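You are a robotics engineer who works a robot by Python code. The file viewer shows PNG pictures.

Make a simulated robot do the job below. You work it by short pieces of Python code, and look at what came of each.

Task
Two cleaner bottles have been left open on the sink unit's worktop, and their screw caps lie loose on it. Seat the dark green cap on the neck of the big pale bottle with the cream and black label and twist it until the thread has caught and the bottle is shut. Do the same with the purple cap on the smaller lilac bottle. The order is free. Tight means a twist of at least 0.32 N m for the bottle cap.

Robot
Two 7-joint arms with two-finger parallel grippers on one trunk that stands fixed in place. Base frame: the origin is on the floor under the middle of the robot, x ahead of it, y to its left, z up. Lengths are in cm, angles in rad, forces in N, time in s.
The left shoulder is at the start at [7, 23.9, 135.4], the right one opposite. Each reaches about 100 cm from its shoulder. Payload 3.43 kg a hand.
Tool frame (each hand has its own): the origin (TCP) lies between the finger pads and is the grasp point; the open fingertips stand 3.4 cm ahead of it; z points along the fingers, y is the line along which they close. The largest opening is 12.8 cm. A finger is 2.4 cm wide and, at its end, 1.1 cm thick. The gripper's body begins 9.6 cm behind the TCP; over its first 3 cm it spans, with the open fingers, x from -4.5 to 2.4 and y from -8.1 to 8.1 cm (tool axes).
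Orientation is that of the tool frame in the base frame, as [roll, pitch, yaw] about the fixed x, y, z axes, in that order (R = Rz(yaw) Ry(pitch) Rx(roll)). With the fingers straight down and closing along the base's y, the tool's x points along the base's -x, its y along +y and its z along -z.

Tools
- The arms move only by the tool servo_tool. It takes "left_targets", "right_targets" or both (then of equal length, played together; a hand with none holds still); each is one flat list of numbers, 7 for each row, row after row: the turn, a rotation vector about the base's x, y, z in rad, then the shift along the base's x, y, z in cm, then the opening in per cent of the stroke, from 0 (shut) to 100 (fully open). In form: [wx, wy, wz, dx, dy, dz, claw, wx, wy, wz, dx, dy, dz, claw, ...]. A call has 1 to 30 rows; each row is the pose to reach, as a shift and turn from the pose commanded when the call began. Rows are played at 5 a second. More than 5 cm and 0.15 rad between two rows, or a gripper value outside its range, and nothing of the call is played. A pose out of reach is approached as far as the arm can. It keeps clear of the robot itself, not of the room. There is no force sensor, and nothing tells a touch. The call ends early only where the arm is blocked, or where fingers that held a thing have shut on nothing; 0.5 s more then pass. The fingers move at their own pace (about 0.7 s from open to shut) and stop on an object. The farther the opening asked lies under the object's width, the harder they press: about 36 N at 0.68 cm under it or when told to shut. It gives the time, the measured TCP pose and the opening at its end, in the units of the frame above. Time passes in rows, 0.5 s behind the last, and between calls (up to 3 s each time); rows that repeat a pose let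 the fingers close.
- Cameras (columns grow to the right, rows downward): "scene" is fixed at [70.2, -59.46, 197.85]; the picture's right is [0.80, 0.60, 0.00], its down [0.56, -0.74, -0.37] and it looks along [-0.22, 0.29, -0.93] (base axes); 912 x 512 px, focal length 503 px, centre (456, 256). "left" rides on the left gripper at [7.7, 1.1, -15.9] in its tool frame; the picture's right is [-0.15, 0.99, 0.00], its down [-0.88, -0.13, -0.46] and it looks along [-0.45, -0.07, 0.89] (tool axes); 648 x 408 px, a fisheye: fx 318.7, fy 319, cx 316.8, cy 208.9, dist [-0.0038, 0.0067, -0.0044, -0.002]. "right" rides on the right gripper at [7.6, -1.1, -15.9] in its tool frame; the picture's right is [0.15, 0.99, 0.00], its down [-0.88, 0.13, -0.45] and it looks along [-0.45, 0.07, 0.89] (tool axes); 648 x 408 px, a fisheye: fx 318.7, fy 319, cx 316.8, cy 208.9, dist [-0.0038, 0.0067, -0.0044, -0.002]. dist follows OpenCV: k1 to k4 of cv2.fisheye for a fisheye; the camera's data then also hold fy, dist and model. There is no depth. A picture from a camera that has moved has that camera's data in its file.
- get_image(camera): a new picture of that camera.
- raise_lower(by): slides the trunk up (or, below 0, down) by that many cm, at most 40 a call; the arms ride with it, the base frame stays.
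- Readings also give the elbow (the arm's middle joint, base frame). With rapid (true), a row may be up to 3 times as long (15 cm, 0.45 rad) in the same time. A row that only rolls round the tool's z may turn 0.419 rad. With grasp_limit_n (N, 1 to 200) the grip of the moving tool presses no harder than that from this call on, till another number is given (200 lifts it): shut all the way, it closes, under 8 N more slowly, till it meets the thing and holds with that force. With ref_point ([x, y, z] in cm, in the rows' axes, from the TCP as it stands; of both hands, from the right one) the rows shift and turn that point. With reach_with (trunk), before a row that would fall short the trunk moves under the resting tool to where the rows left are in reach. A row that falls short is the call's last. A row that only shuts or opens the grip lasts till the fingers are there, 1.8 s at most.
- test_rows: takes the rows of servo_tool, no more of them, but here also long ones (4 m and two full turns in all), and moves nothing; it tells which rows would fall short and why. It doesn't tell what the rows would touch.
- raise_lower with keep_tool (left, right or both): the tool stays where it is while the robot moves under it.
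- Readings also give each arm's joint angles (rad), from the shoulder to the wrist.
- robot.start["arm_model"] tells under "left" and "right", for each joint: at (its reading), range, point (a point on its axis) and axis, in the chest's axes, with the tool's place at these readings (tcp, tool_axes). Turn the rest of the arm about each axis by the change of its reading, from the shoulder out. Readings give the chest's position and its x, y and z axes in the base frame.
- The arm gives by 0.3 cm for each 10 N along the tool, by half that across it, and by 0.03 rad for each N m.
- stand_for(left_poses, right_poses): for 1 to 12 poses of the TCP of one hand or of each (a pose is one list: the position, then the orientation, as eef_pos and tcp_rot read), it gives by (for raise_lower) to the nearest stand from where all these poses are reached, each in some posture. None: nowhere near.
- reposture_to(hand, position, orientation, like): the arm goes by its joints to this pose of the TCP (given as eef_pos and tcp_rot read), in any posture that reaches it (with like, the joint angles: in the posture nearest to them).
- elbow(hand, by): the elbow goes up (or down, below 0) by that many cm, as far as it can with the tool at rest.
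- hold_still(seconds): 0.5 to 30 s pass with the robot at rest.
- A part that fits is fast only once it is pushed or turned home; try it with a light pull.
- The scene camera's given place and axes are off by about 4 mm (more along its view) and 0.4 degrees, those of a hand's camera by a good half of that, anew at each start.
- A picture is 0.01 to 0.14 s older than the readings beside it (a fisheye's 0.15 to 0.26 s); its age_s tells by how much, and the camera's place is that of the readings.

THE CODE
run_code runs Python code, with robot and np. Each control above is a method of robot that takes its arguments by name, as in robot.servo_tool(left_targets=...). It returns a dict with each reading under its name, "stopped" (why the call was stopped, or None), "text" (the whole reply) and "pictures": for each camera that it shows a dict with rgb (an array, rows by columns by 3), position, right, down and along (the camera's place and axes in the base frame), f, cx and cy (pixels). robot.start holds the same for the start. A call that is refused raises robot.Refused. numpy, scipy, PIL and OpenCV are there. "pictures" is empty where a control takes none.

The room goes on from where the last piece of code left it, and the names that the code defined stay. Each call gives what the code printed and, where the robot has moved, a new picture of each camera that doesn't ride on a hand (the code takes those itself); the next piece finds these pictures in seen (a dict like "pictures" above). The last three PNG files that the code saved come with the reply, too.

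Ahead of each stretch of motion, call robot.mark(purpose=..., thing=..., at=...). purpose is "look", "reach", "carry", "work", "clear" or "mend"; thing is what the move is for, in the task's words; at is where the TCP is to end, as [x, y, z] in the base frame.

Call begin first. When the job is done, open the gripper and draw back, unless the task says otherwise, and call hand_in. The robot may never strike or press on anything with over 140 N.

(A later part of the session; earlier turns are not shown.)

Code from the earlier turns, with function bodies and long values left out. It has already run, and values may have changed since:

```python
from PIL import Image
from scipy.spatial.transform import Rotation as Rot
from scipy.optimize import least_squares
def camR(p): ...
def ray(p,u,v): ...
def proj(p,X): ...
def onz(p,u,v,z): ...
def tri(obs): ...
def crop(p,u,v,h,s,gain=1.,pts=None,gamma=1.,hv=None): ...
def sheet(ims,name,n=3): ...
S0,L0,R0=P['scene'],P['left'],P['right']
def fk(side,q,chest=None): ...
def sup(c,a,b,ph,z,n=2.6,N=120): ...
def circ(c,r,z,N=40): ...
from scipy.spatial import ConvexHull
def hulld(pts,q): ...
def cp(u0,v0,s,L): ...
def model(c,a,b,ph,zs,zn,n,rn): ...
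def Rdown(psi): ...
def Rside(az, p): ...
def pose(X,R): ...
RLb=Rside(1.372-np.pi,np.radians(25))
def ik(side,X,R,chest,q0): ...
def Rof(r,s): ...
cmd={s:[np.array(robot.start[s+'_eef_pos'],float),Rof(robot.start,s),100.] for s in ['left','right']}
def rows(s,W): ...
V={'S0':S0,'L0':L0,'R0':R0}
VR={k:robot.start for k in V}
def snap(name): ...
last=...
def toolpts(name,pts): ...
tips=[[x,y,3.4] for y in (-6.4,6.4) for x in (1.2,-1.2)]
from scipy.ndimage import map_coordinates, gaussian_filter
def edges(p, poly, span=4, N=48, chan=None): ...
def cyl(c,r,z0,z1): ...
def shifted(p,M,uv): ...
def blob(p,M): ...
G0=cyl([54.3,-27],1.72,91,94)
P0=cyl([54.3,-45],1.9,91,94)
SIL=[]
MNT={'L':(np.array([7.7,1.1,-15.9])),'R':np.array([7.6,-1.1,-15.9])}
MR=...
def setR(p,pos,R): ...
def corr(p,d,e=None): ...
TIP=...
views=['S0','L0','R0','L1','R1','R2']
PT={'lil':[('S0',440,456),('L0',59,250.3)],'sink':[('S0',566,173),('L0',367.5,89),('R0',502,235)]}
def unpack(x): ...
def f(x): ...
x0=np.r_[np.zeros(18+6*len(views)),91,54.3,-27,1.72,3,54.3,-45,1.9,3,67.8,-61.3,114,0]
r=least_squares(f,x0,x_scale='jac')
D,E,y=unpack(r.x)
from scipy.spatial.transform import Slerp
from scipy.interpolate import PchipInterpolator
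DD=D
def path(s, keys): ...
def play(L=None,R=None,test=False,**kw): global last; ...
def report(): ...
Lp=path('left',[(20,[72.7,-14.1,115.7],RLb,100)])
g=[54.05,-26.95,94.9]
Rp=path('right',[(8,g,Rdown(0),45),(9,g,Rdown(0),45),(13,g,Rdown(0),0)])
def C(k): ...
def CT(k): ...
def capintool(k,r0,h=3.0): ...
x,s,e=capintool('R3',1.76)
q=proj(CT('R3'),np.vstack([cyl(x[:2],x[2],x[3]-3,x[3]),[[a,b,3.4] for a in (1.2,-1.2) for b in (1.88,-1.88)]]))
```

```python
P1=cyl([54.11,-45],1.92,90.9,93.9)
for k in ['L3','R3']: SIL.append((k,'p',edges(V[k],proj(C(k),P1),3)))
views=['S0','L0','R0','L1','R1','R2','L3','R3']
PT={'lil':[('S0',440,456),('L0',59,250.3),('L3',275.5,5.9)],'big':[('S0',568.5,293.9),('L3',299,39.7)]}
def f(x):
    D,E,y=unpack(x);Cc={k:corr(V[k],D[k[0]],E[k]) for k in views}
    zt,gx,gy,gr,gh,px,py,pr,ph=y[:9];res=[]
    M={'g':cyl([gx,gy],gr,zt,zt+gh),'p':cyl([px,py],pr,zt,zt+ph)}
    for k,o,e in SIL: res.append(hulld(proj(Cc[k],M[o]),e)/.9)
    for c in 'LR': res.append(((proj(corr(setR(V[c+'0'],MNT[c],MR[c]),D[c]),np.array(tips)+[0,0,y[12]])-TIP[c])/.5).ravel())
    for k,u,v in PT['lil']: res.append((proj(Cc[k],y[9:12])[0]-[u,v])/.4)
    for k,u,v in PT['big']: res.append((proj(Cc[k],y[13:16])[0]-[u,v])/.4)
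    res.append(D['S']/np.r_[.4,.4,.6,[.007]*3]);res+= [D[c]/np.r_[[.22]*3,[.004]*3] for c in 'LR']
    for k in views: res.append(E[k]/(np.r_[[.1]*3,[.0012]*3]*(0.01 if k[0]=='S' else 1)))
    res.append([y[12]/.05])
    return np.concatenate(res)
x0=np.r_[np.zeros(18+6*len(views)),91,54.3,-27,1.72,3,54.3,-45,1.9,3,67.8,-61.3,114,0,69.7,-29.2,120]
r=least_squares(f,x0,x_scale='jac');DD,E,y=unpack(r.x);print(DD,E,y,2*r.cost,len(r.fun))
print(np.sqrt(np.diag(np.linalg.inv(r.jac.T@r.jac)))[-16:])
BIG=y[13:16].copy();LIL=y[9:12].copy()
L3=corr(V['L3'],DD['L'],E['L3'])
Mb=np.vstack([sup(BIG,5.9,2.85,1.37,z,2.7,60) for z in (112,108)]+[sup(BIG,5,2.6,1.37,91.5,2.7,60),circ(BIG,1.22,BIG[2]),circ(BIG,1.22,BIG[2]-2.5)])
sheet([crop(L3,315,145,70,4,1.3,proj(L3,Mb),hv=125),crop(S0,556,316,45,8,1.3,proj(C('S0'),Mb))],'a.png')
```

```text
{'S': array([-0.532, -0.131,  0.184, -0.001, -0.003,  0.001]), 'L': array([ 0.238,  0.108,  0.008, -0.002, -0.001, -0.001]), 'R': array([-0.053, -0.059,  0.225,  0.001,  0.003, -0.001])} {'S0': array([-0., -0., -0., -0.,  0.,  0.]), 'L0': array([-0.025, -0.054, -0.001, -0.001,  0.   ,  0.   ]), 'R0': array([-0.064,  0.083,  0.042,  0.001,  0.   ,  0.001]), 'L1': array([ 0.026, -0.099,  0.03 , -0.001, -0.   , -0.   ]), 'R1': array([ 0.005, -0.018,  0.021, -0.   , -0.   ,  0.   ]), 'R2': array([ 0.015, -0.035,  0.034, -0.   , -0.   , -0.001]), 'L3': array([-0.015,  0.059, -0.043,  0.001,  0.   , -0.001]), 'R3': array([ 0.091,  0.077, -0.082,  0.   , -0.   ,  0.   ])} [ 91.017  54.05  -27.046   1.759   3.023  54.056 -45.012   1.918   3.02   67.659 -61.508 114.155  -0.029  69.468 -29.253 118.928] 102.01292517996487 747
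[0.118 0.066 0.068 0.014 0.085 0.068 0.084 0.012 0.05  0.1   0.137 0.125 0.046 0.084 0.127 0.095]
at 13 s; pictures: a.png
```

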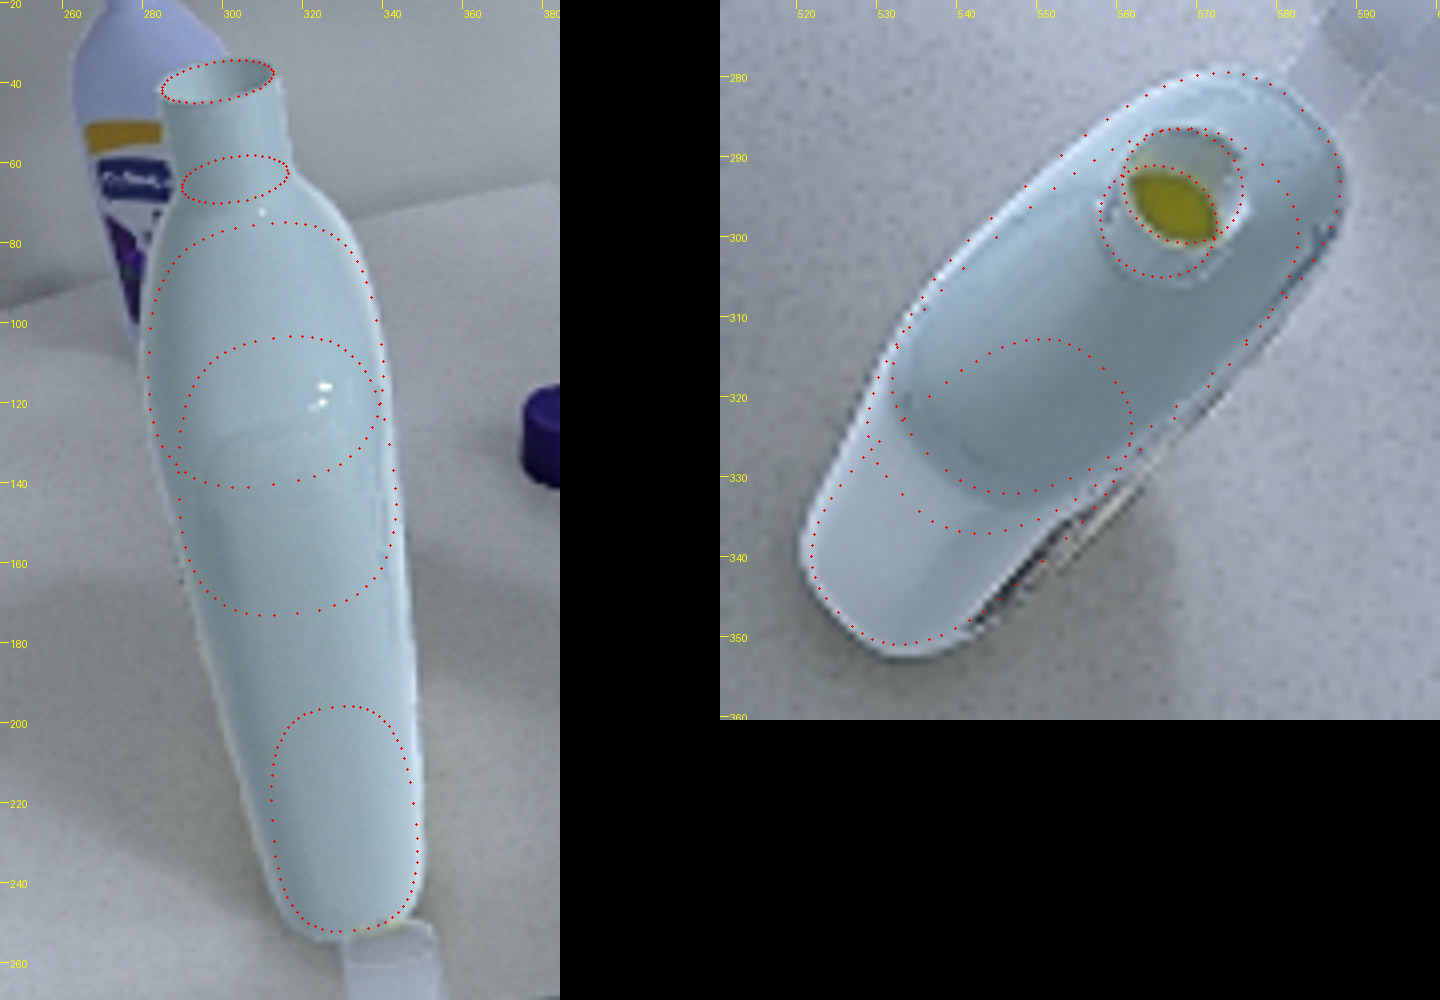

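```python
ZT=91.0
def tcp_from_cam(k,e=None):
    p=V[k];Rt=camR(p)@MR[k[0]].T;return np.array(p['position'])+(0 if e is None else e[:3])-Rt@MNT[k[0]]
offL=(tcp_from_cam('L3',E['L3'])+np.array(last['left_eef_pos']))/2-cmd['left'][0];print(offL,tcp_from_cam('R3',E['R3'])-cmd['right'][0])
ax=np.array([np.cos(1.372),np.sin(1.372),0])
gl=np.r_[BIG[:2],110.2]+1.0*ax-.7*offL
hov=np.r_[BIG[:2]+[.08,0],124.2]
robot.mark(purpose='carry',thing='dark green cap',at=[float(v) for v in hov])
Lp=path('left',[(10,gl,RLb,68),(11,gl,RLb,62),(15,gl,RLb,45),(17,gl,RLb,0)])
Rp=path('right',[(5,[54.1,-27.1,110],Rdown(.08),0),(10,[56.5,-27.5,124],Rdown(.17),0),(15,[66.5,-28.9,126.3],Rdown(.27),0),(20,hov,Rdown(.3),0)])
if play(Lp,Rp,grasp_limit_n=28):
    snap('L4');snap('R4');snap('S4')
    for k in ['L4','R4']: Image.fromarray(V[k]['rgb']).resize((1296,816),Image.BICUBIC).save(k+'.png')
```

```text
[-0.19   0.148  0.153] [ 0.017 -0.029  0.272]
t 16.9 stopped None chest [0.64, -0.24, 127.5]
  left [ 69.68 -28.33 110.23] err [-0.118  0.046  0.137] rot err [ 0.     0.004 -0.003] open 6.02 q [ 1.484 -0.103 -1.62   0.757 -0.506  0.934 -1.351] elbow [48.96, 16.21, 123.98]
  right [ 69.51 -29.26 124.14] err [-0.038 -0.007 -0.06 ] rot err [ 0.002  0.001 -0.   ] open 3.76 q [ 2.084  0.609 -1.934  1.286 -1.162  1.635 -2.827] elbow [39.87, -46.04, 144.69]
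at 17 s; pictures: scene, L4.png, R4.png
```

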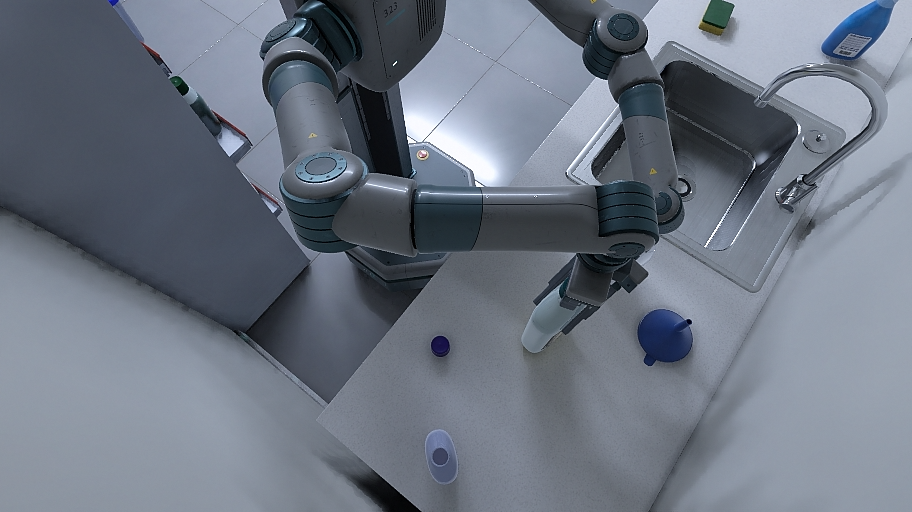

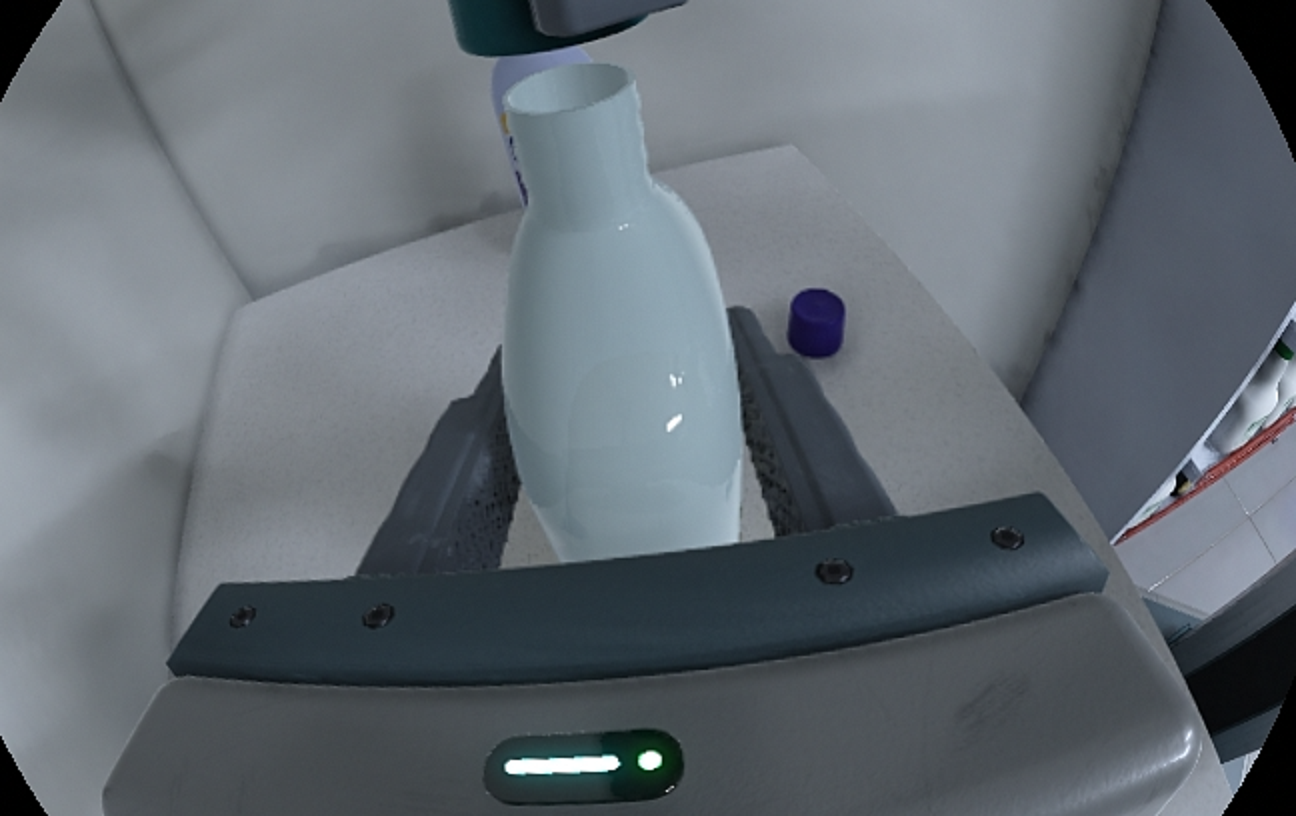

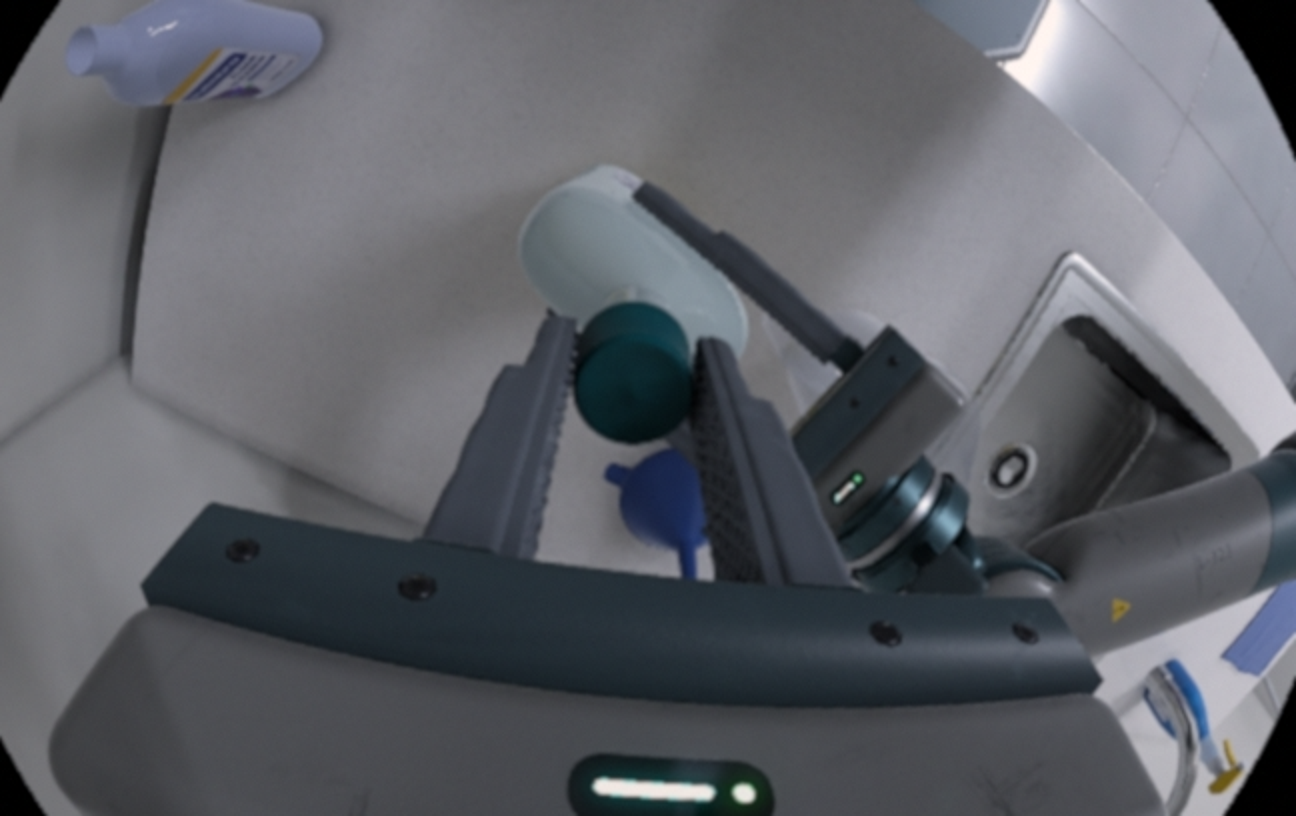

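```python
L4=C('L4')
def fitcirc(p,x,r,sel=None,spans=(5,3),fixr=True,rs=.002):
    x=np.r_[x,r]
    for sp in spans:
        e=edges(p,proj(p,circ(x[:2],x[3],x[2],80)),sp,90)
        if sel: e=e[sel(e)]
        s=least_squares(lambda x:np.r_[hulld(proj(p,circ(x[:2],x[3],x[2],120)),e),(x[3]-r)/rs],x,loss='soft_l1',f_scale=.4);x=s.x
    return x,np.median(abs(s.fun)),e
capc=np.array(last['right_eef_pos'])+Rof(last,'right')@[.08,0,3.95];print(capc)
q=proj(L4,np.vstack([circ(BIG,1.25,BIG[2]),circ(BIG,1.25,BIG[2]-2.5),circ(capc,1.75,capc[2])]))
crop(L4,285,62,70,9,1.3,q,hv=62).save('a.png')
R4=C('R4')
Mb=np.vstack([sup(BIG,6,3,1.37,112,2.7,80),circ(BIG,1.25,BIG[2]-2.5)])
crop(R4,315,140,70,7,1.4,proj(R4,Mb)).save('b.png')
print(capintool('R4',1.75)[:2])
```

```text
[ 69.431 -29.274 120.19 ]
(array([0.118, 0.   , 1.75 , 3.833]), np.float64(0.5963859181624797))
at 17 s; pictures: a.png, b.png
```

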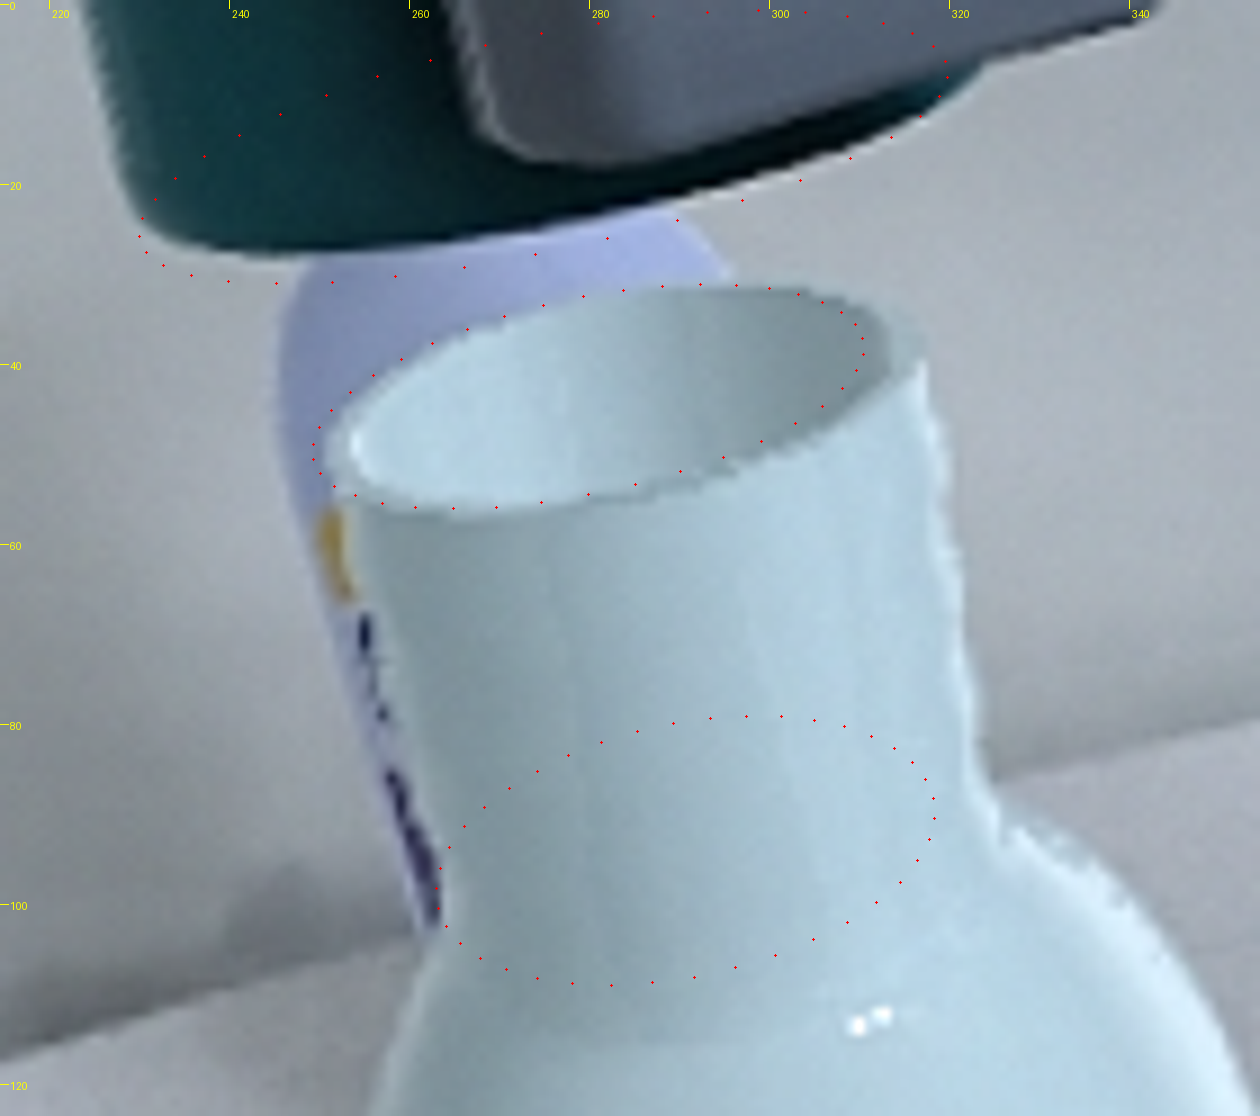

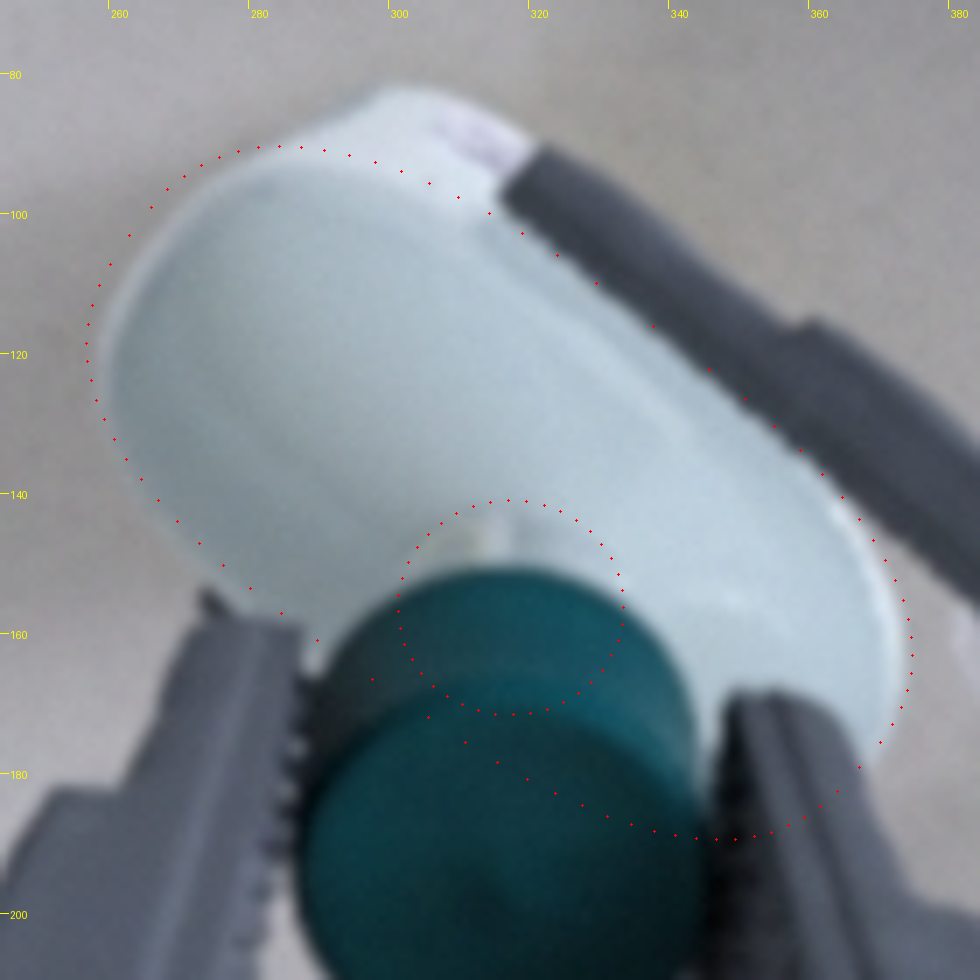

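```python
seat=hov+[-.08,.03,-3.1]
robot.mark(purpose='carry',thing='dark green cap',at=[float(v) for v in seat])
if play(None,path('right',[(7,seat,Rdown(.3),0)])):
    snap('L5');snap('R5')
    capc=np.r_[BIG[:2]+[-.15,.03],120.32-3.1]
    q=proj(L4,np.vstack([circ(capc,1.85,capc[2],80)]))
    crop(V['L5'],285,70,80,8,1.3,q,hv=70).save('a.png')
    sheet([crop(V[k],315,170,60,5,1.4) for k in ['R4','R5']],'b.png')
    print(capintool('R5',1.75)[:2])
```

```text
t 18.8 stopped None chest [0.61, -0.13, 127.38]
  left [ 69.7  -28.2  110.16] err [-0.098  0.176  0.067] rot err [-0.003  0.005 -0.003] open 6.02 q [ 1.484 -0.105 -1.618  0.754 -0.506  0.937 -1.351] elbow [49.27, 16.3, 123.69]
  right [ 69.44 -29.15 121.18] err [-0.028  0.073  0.08 ] rot err [ 0.003 -0.001 -0.   ] open 3.76 q [ 2.059  0.623 -1.962  1.332 -1.173  1.576 -2.81 ] elbow [39.67, -46.56, 143.48]
(array([ 0.137, -0.048,  1.75 ,  3.735]), np.float64(0.6002011336212862))
at 19 s; pictures: scene, a.png, b.png
```

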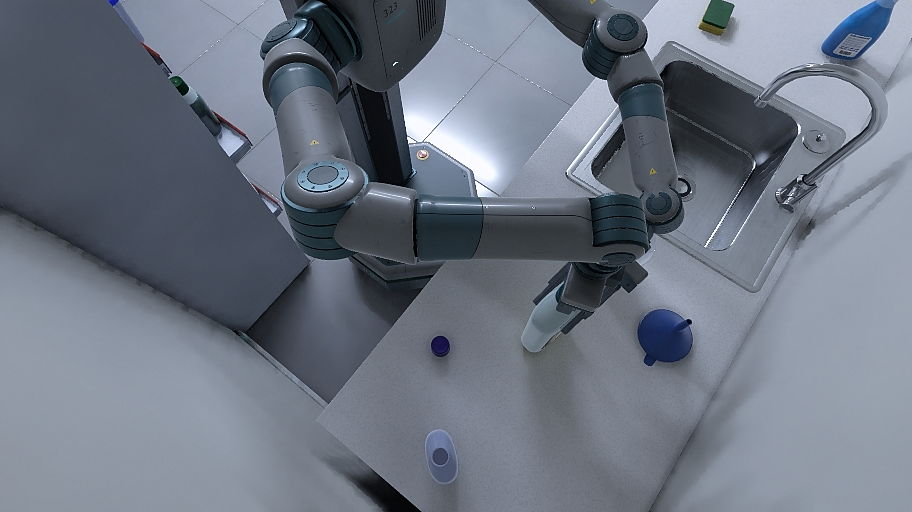

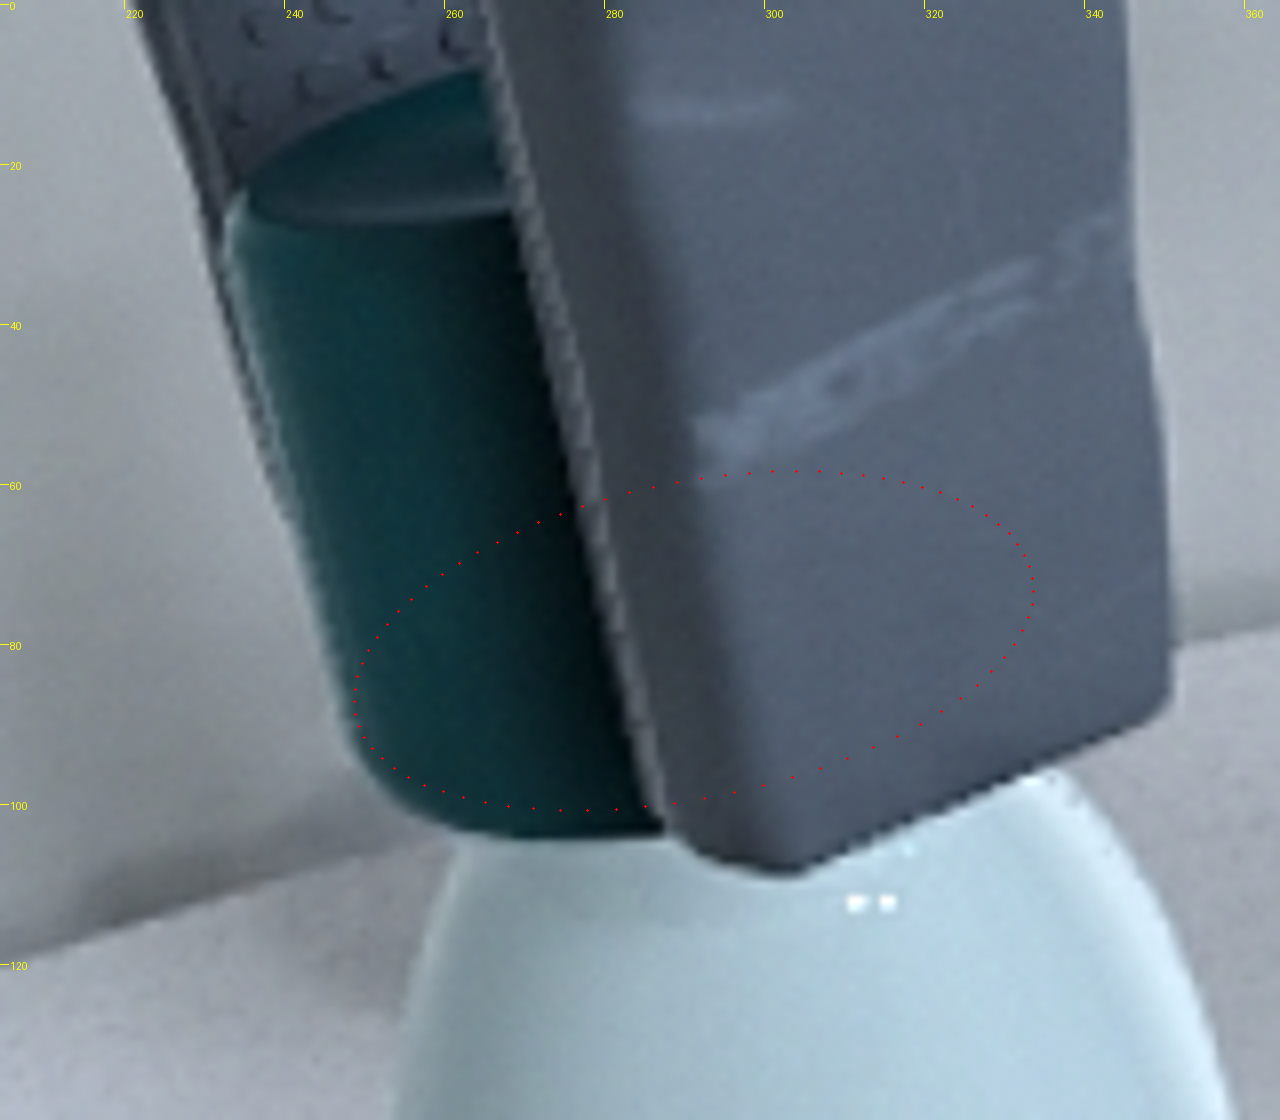

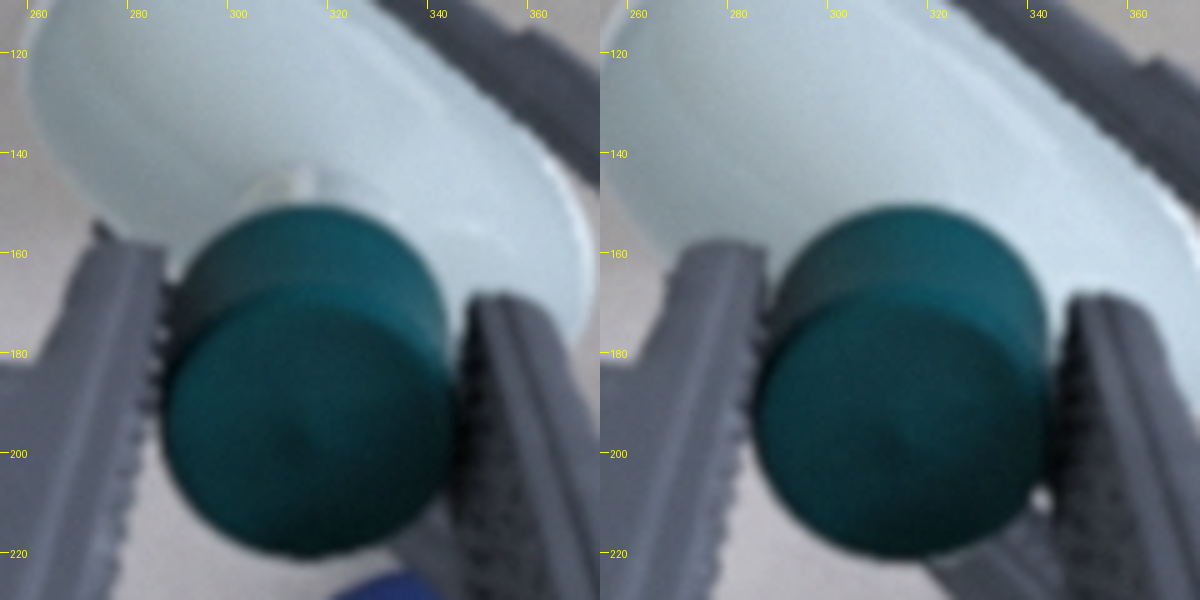

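```python
seat=seat+[0,-.1,-.55]
robot.mark(purpose='work',thing='dark green cap',at=[float(v) for v in seat])
if play(None,path('right',[(2,seat,Rdown(.3),0)])):
    snap('L6');snap('R6')
    sheet([crop(V[k],295,70,70,5,1.3,q,hv=70) for k in ['L5','L6']],'a.png')
    sheet([crop(V[k],315,150,80,4,1.4) for k in ['R5','R6']],'b.png')
    print(capintool('R6',1.75)[:2])
    for k in ['R4','R5','R6']: print(tcp_from_cam(k),fk('right',VR[k]['right_joint angles'],127.4)[0])
```

```text
t 19.7 stopped None chest [0.62, -0.14, 127.4]
  left [ 69.71 -28.23 110.16] err [-0.088  0.146  0.067] rot err [-0.001  0.006 -0.005] open 6.02 q [ 1.485 -0.106 -1.62   0.75  -0.506  0.941 -1.353] elbow [49.27, 16.3, 123.69]
  right [ 69.44 -29.21 120.64] err [-0.028  0.113  0.09 ] rot err [ 0.005 -0.002 -0.   ] open 3.76 q [ 2.053  0.628 -1.96   1.34  -1.178  1.567 -2.805] elbow [40.01, -46.78, 143.41]
(array([ 0.132, -0.046,  1.75 ,  3.747]), np.float64(0.4804954404579969))
[ 69.622 -29.3   124.376] [ 68.965 -29.077 124.518]
[ 69.482 -29.197 121.227] [ 68.929 -28.995 121.435]
[ 69.489 -29.257 120.849] [ 68.937 -28.995 121.014]
at 20 s; pictures: scene, a.png, b.png
```

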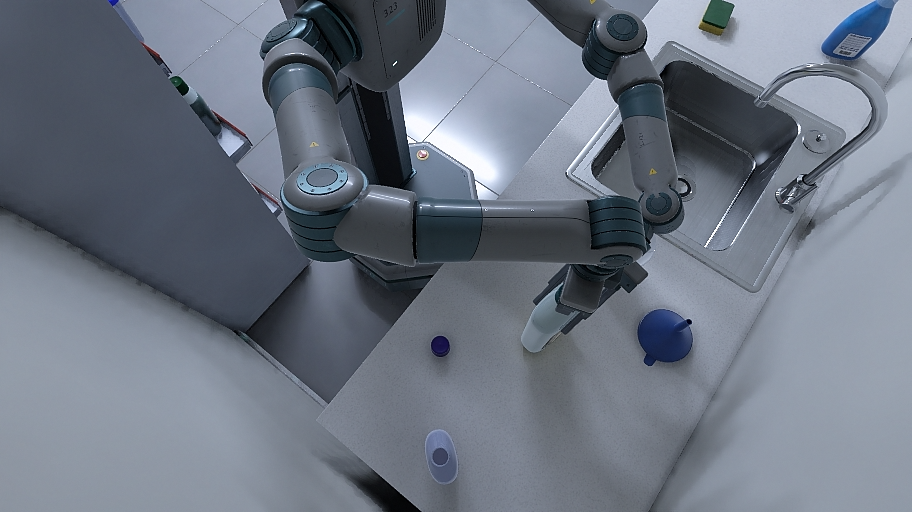

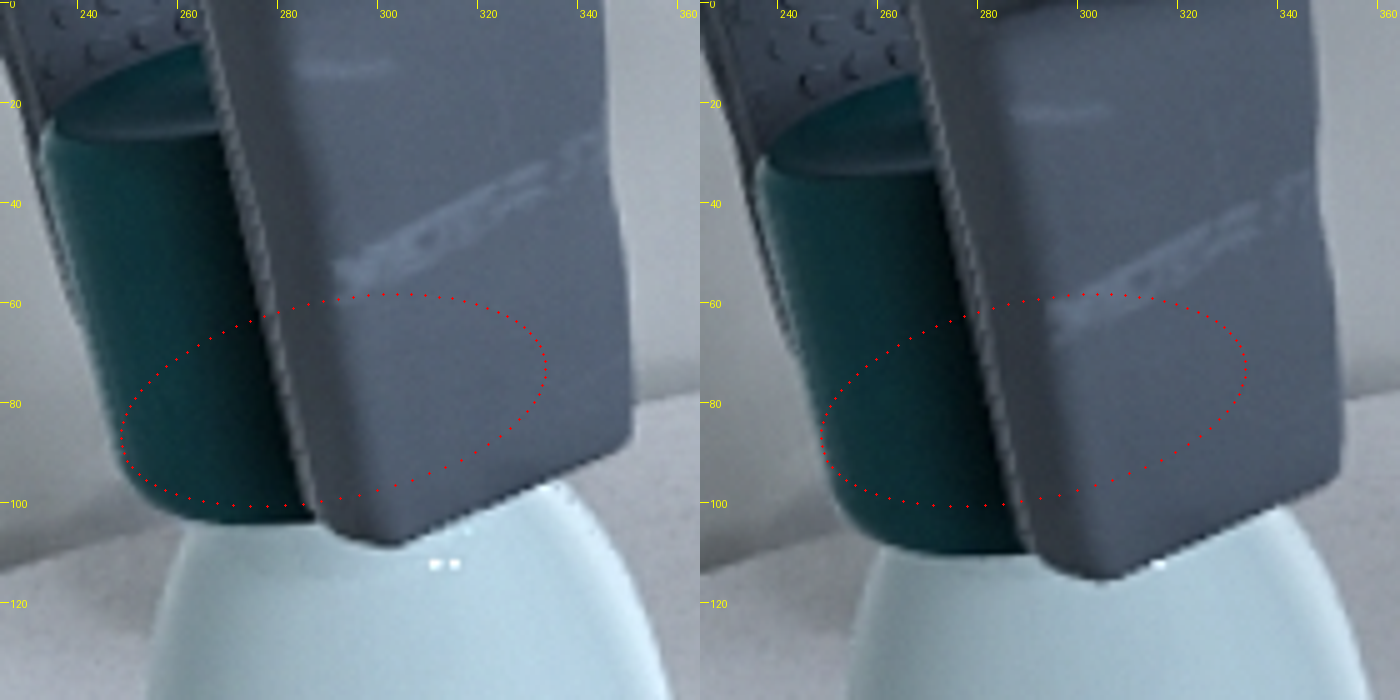

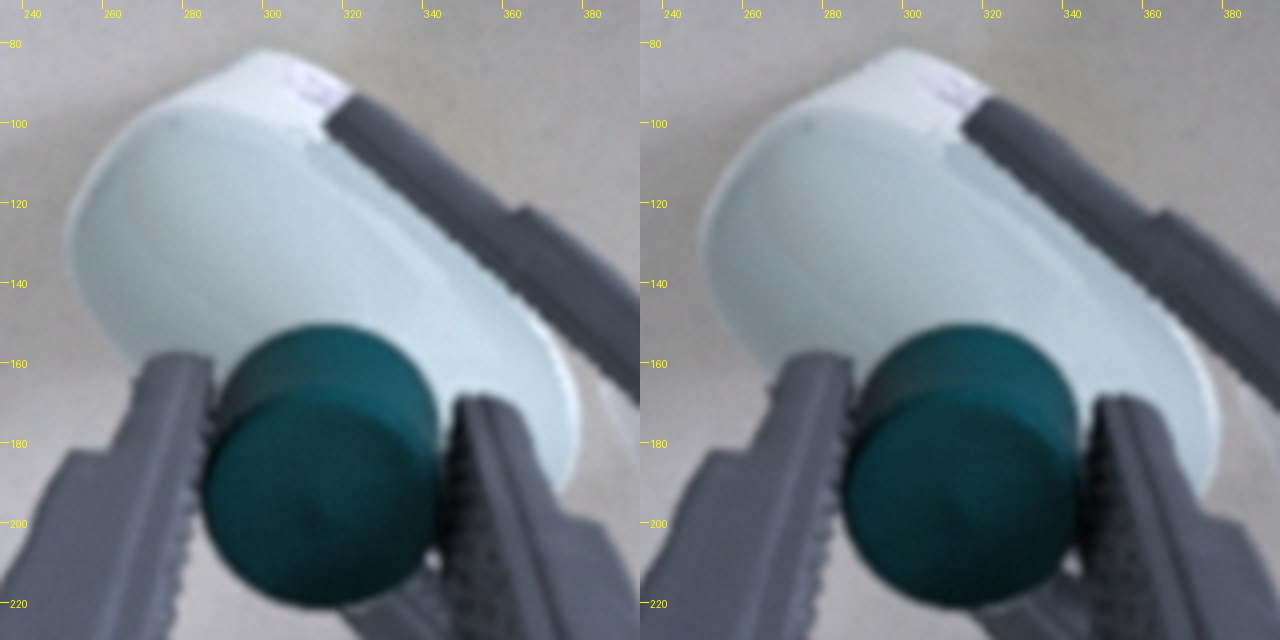

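```python
def twist(X,psi0,psi1,dz,n,g=0):
    t=np.arange(1,n+1); w=np.minimum(1,np.minimum(t,n+1-t)/2.); u=np.cumsum(w)/w.sum()
    return [(np.array(X)+[0,0,dz*k],Rdown(psi0+(psi1-psi0)*k),g) for k in u]
robot.mark(purpose='work',thing='dark green cap',at=[float(v) for v in seat+[0,0,-.3]])
if play(None,twist(seat,.3,-4.2,-.3,19)):
    snap('L7');snap('R7')
    sheet([crop(V[k],295,70,70,5,1.3,q,hv=70) for k in ['L6','L7']],'a.png')
    sheet([crop(V[k],315,150,80,4,1.4) for k in ['R6','R7']],'b.png')
    print(capintool('R7',1.75)[:2])
    for k in ['R6','R7']: print(tcp_from_cam(k),fk('right',VR[k]['right_joint angles'],127.4)[0])
```

```text
TEST: right hand would fall short: row 14, 15, 16, 17, 18, 19 (row 14: joint 7 at its end (1 is at the shoulder); short by 0.0 cm and 2.635 rad; another posture of the arm reaches the last pose; with reach_with the robot looks for a place from which the rows are in reach)
at 20 s; pictures: scene
```

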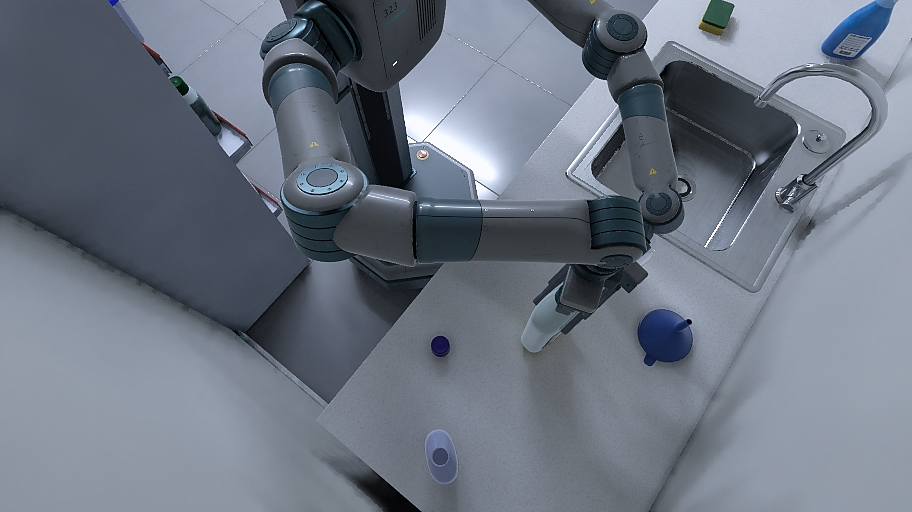

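```python
def rows(s,W):
    X0,Rc,_=cmd[s];o=[];prev=np.zeros(3)
    for X,R,g in W:
        w=Rot.from_matrix(R@Rc.T).as_rotvec();n=np.linalg.norm(w)
        if n>1e-6:
            w2=w*(n-2*np.pi)/n
            if np.linalg.norm(w2-prev)<np.linalg.norm(w-prev): w=w2
        prev=w;o+=list(w)+list(np.array(X)-X0)+[g]
    return [float(v) for v in o]
if play(None,twist(seat,.3,-4.2,-.3,19)):
    snap('L7');snap('R7')
    sheet([crop(V[k],295,70,70,5,1.3,q,hv=70) for k in ['L6','L7']],'a.png')
    sheet([crop(V[k],315,150,80,4,1.4) for k in ['R6','R7']],'b.png')
    print(capintool('R7',1.75)[:2])
    for k in ['R6','R7']: print(tcp_from_cam(k),fk('right',VR[k]['right_joint angles'],127.4)[0])
```

```text
t 24.2 stopped None chest [0.63, -0.12, 127.41]
  left [ 69.75 -28.23 110.17] err [-0.048  0.146  0.077] rot err [-0.003  0.008 -0.003] open 6.02 q [ 1.484 -0.106 -1.618  0.747 -0.504  0.941 -1.353] elbow [49.42, 15.98, 123.53]
  right [ 69.47 -29.11 120.44] err [0.002 0.213 0.19 ] rot err [ 0.007 -0.005  0.004] open 3.76 q [ 2.152  0.586 -2.166  1.344 -1.049  1.45   1.641] elbow [39.08, -45.45, 146.39]
(array([ 0.117, -0.02 ,  1.75 ,  3.803]), np.float64(0.563461642123842))
[ 69.489 -29.257 120.849] [ 68.937 -28.995 121.014]
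[ 69.441 -29.22  120.491] [ 68.971 -29.022 120.664]
at 24 s; pictures: scene, a.png, b.png
```

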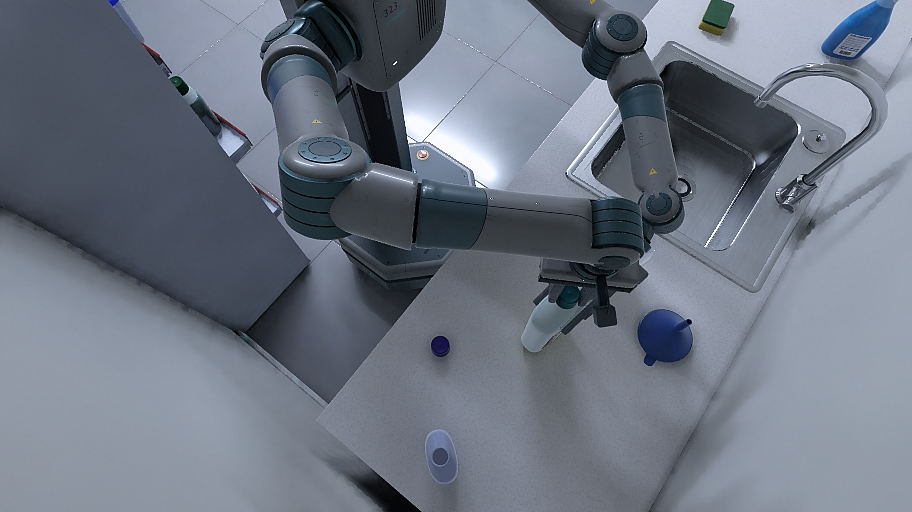

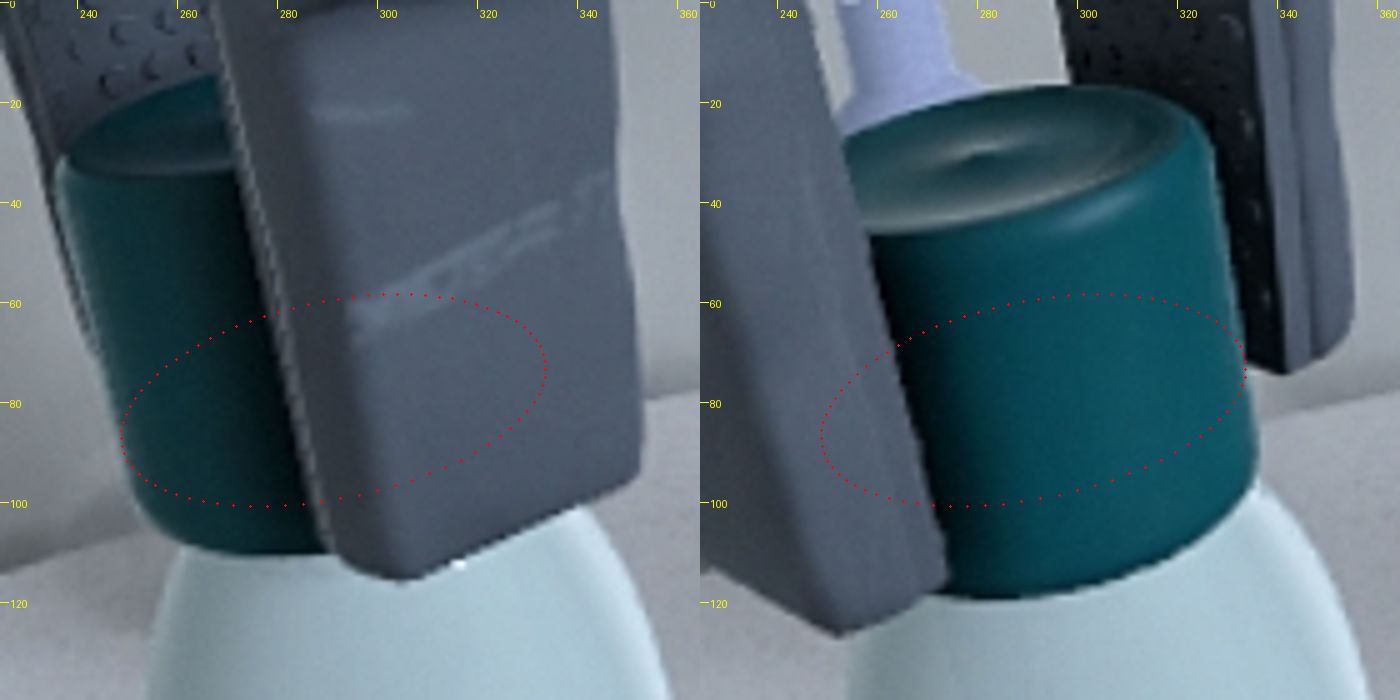

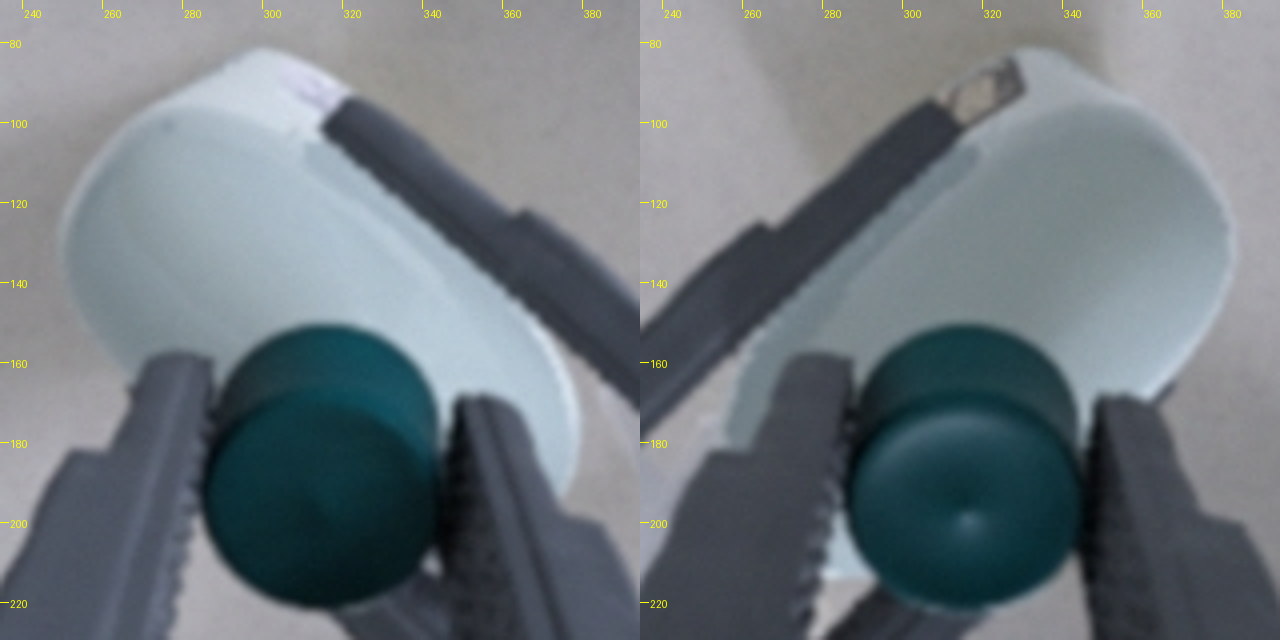

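```python
X=cmd['right'][0].copy()
robot.mark(purpose='work',thing='dark green cap',at=[float(v) for v in X+[0,0,-.05]])
if play(None,twist(X,-4.2,-5.45,-.05,8)):
    snap('L8');snap('R8')
    sheet([crop(V[k],295,70,70,5,1.3,q,hv=70) for k in ['L7','L8']],'a.png')
    sheet([crop(V[k],315,150,80,4,1.4) for k in ['R7','R8']],'b.png')
    print(capintool('R8',1.75)[:2])
    for k in ['R7','R8']: print(tcp_from_cam(k),fk('right',VR[k]['right_joint angles'],127.4)[0])
```

```text
t 26.2 stopped None chest [0.63, -0.13, 127.39]
  left [ 69.6  -28.2  110.09] err [-0.198  0.176 -0.003] rot err [-0.003  0.009 -0.003] open 6.02 q [ 1.484 -0.106 -1.618  0.749 -0.504  0.941 -1.351] elbow [49.42, 15.98, 123.53]
  right [ 69.47 -29.1  120.23] err [0.002 0.223 0.03 ] rot err [-0.002 -0.006 -0.002] open 3.76 q [ 2.201  0.553 -2.269  1.347 -0.984  1.398  2.864] elbow [38.72, -44.19, 147.96]
(array([ 0.139, -0.008,  1.75 ,  3.749]), np.float64(0.41865002990190514))
[ 69.441 -29.22  120.491] [ 68.971 -29.022 120.664]
[ 69.428 -29.323 120.442] [ 68.955 -29.002 120.667]
at 26 s; pictures: scene, a.png, b.png
```

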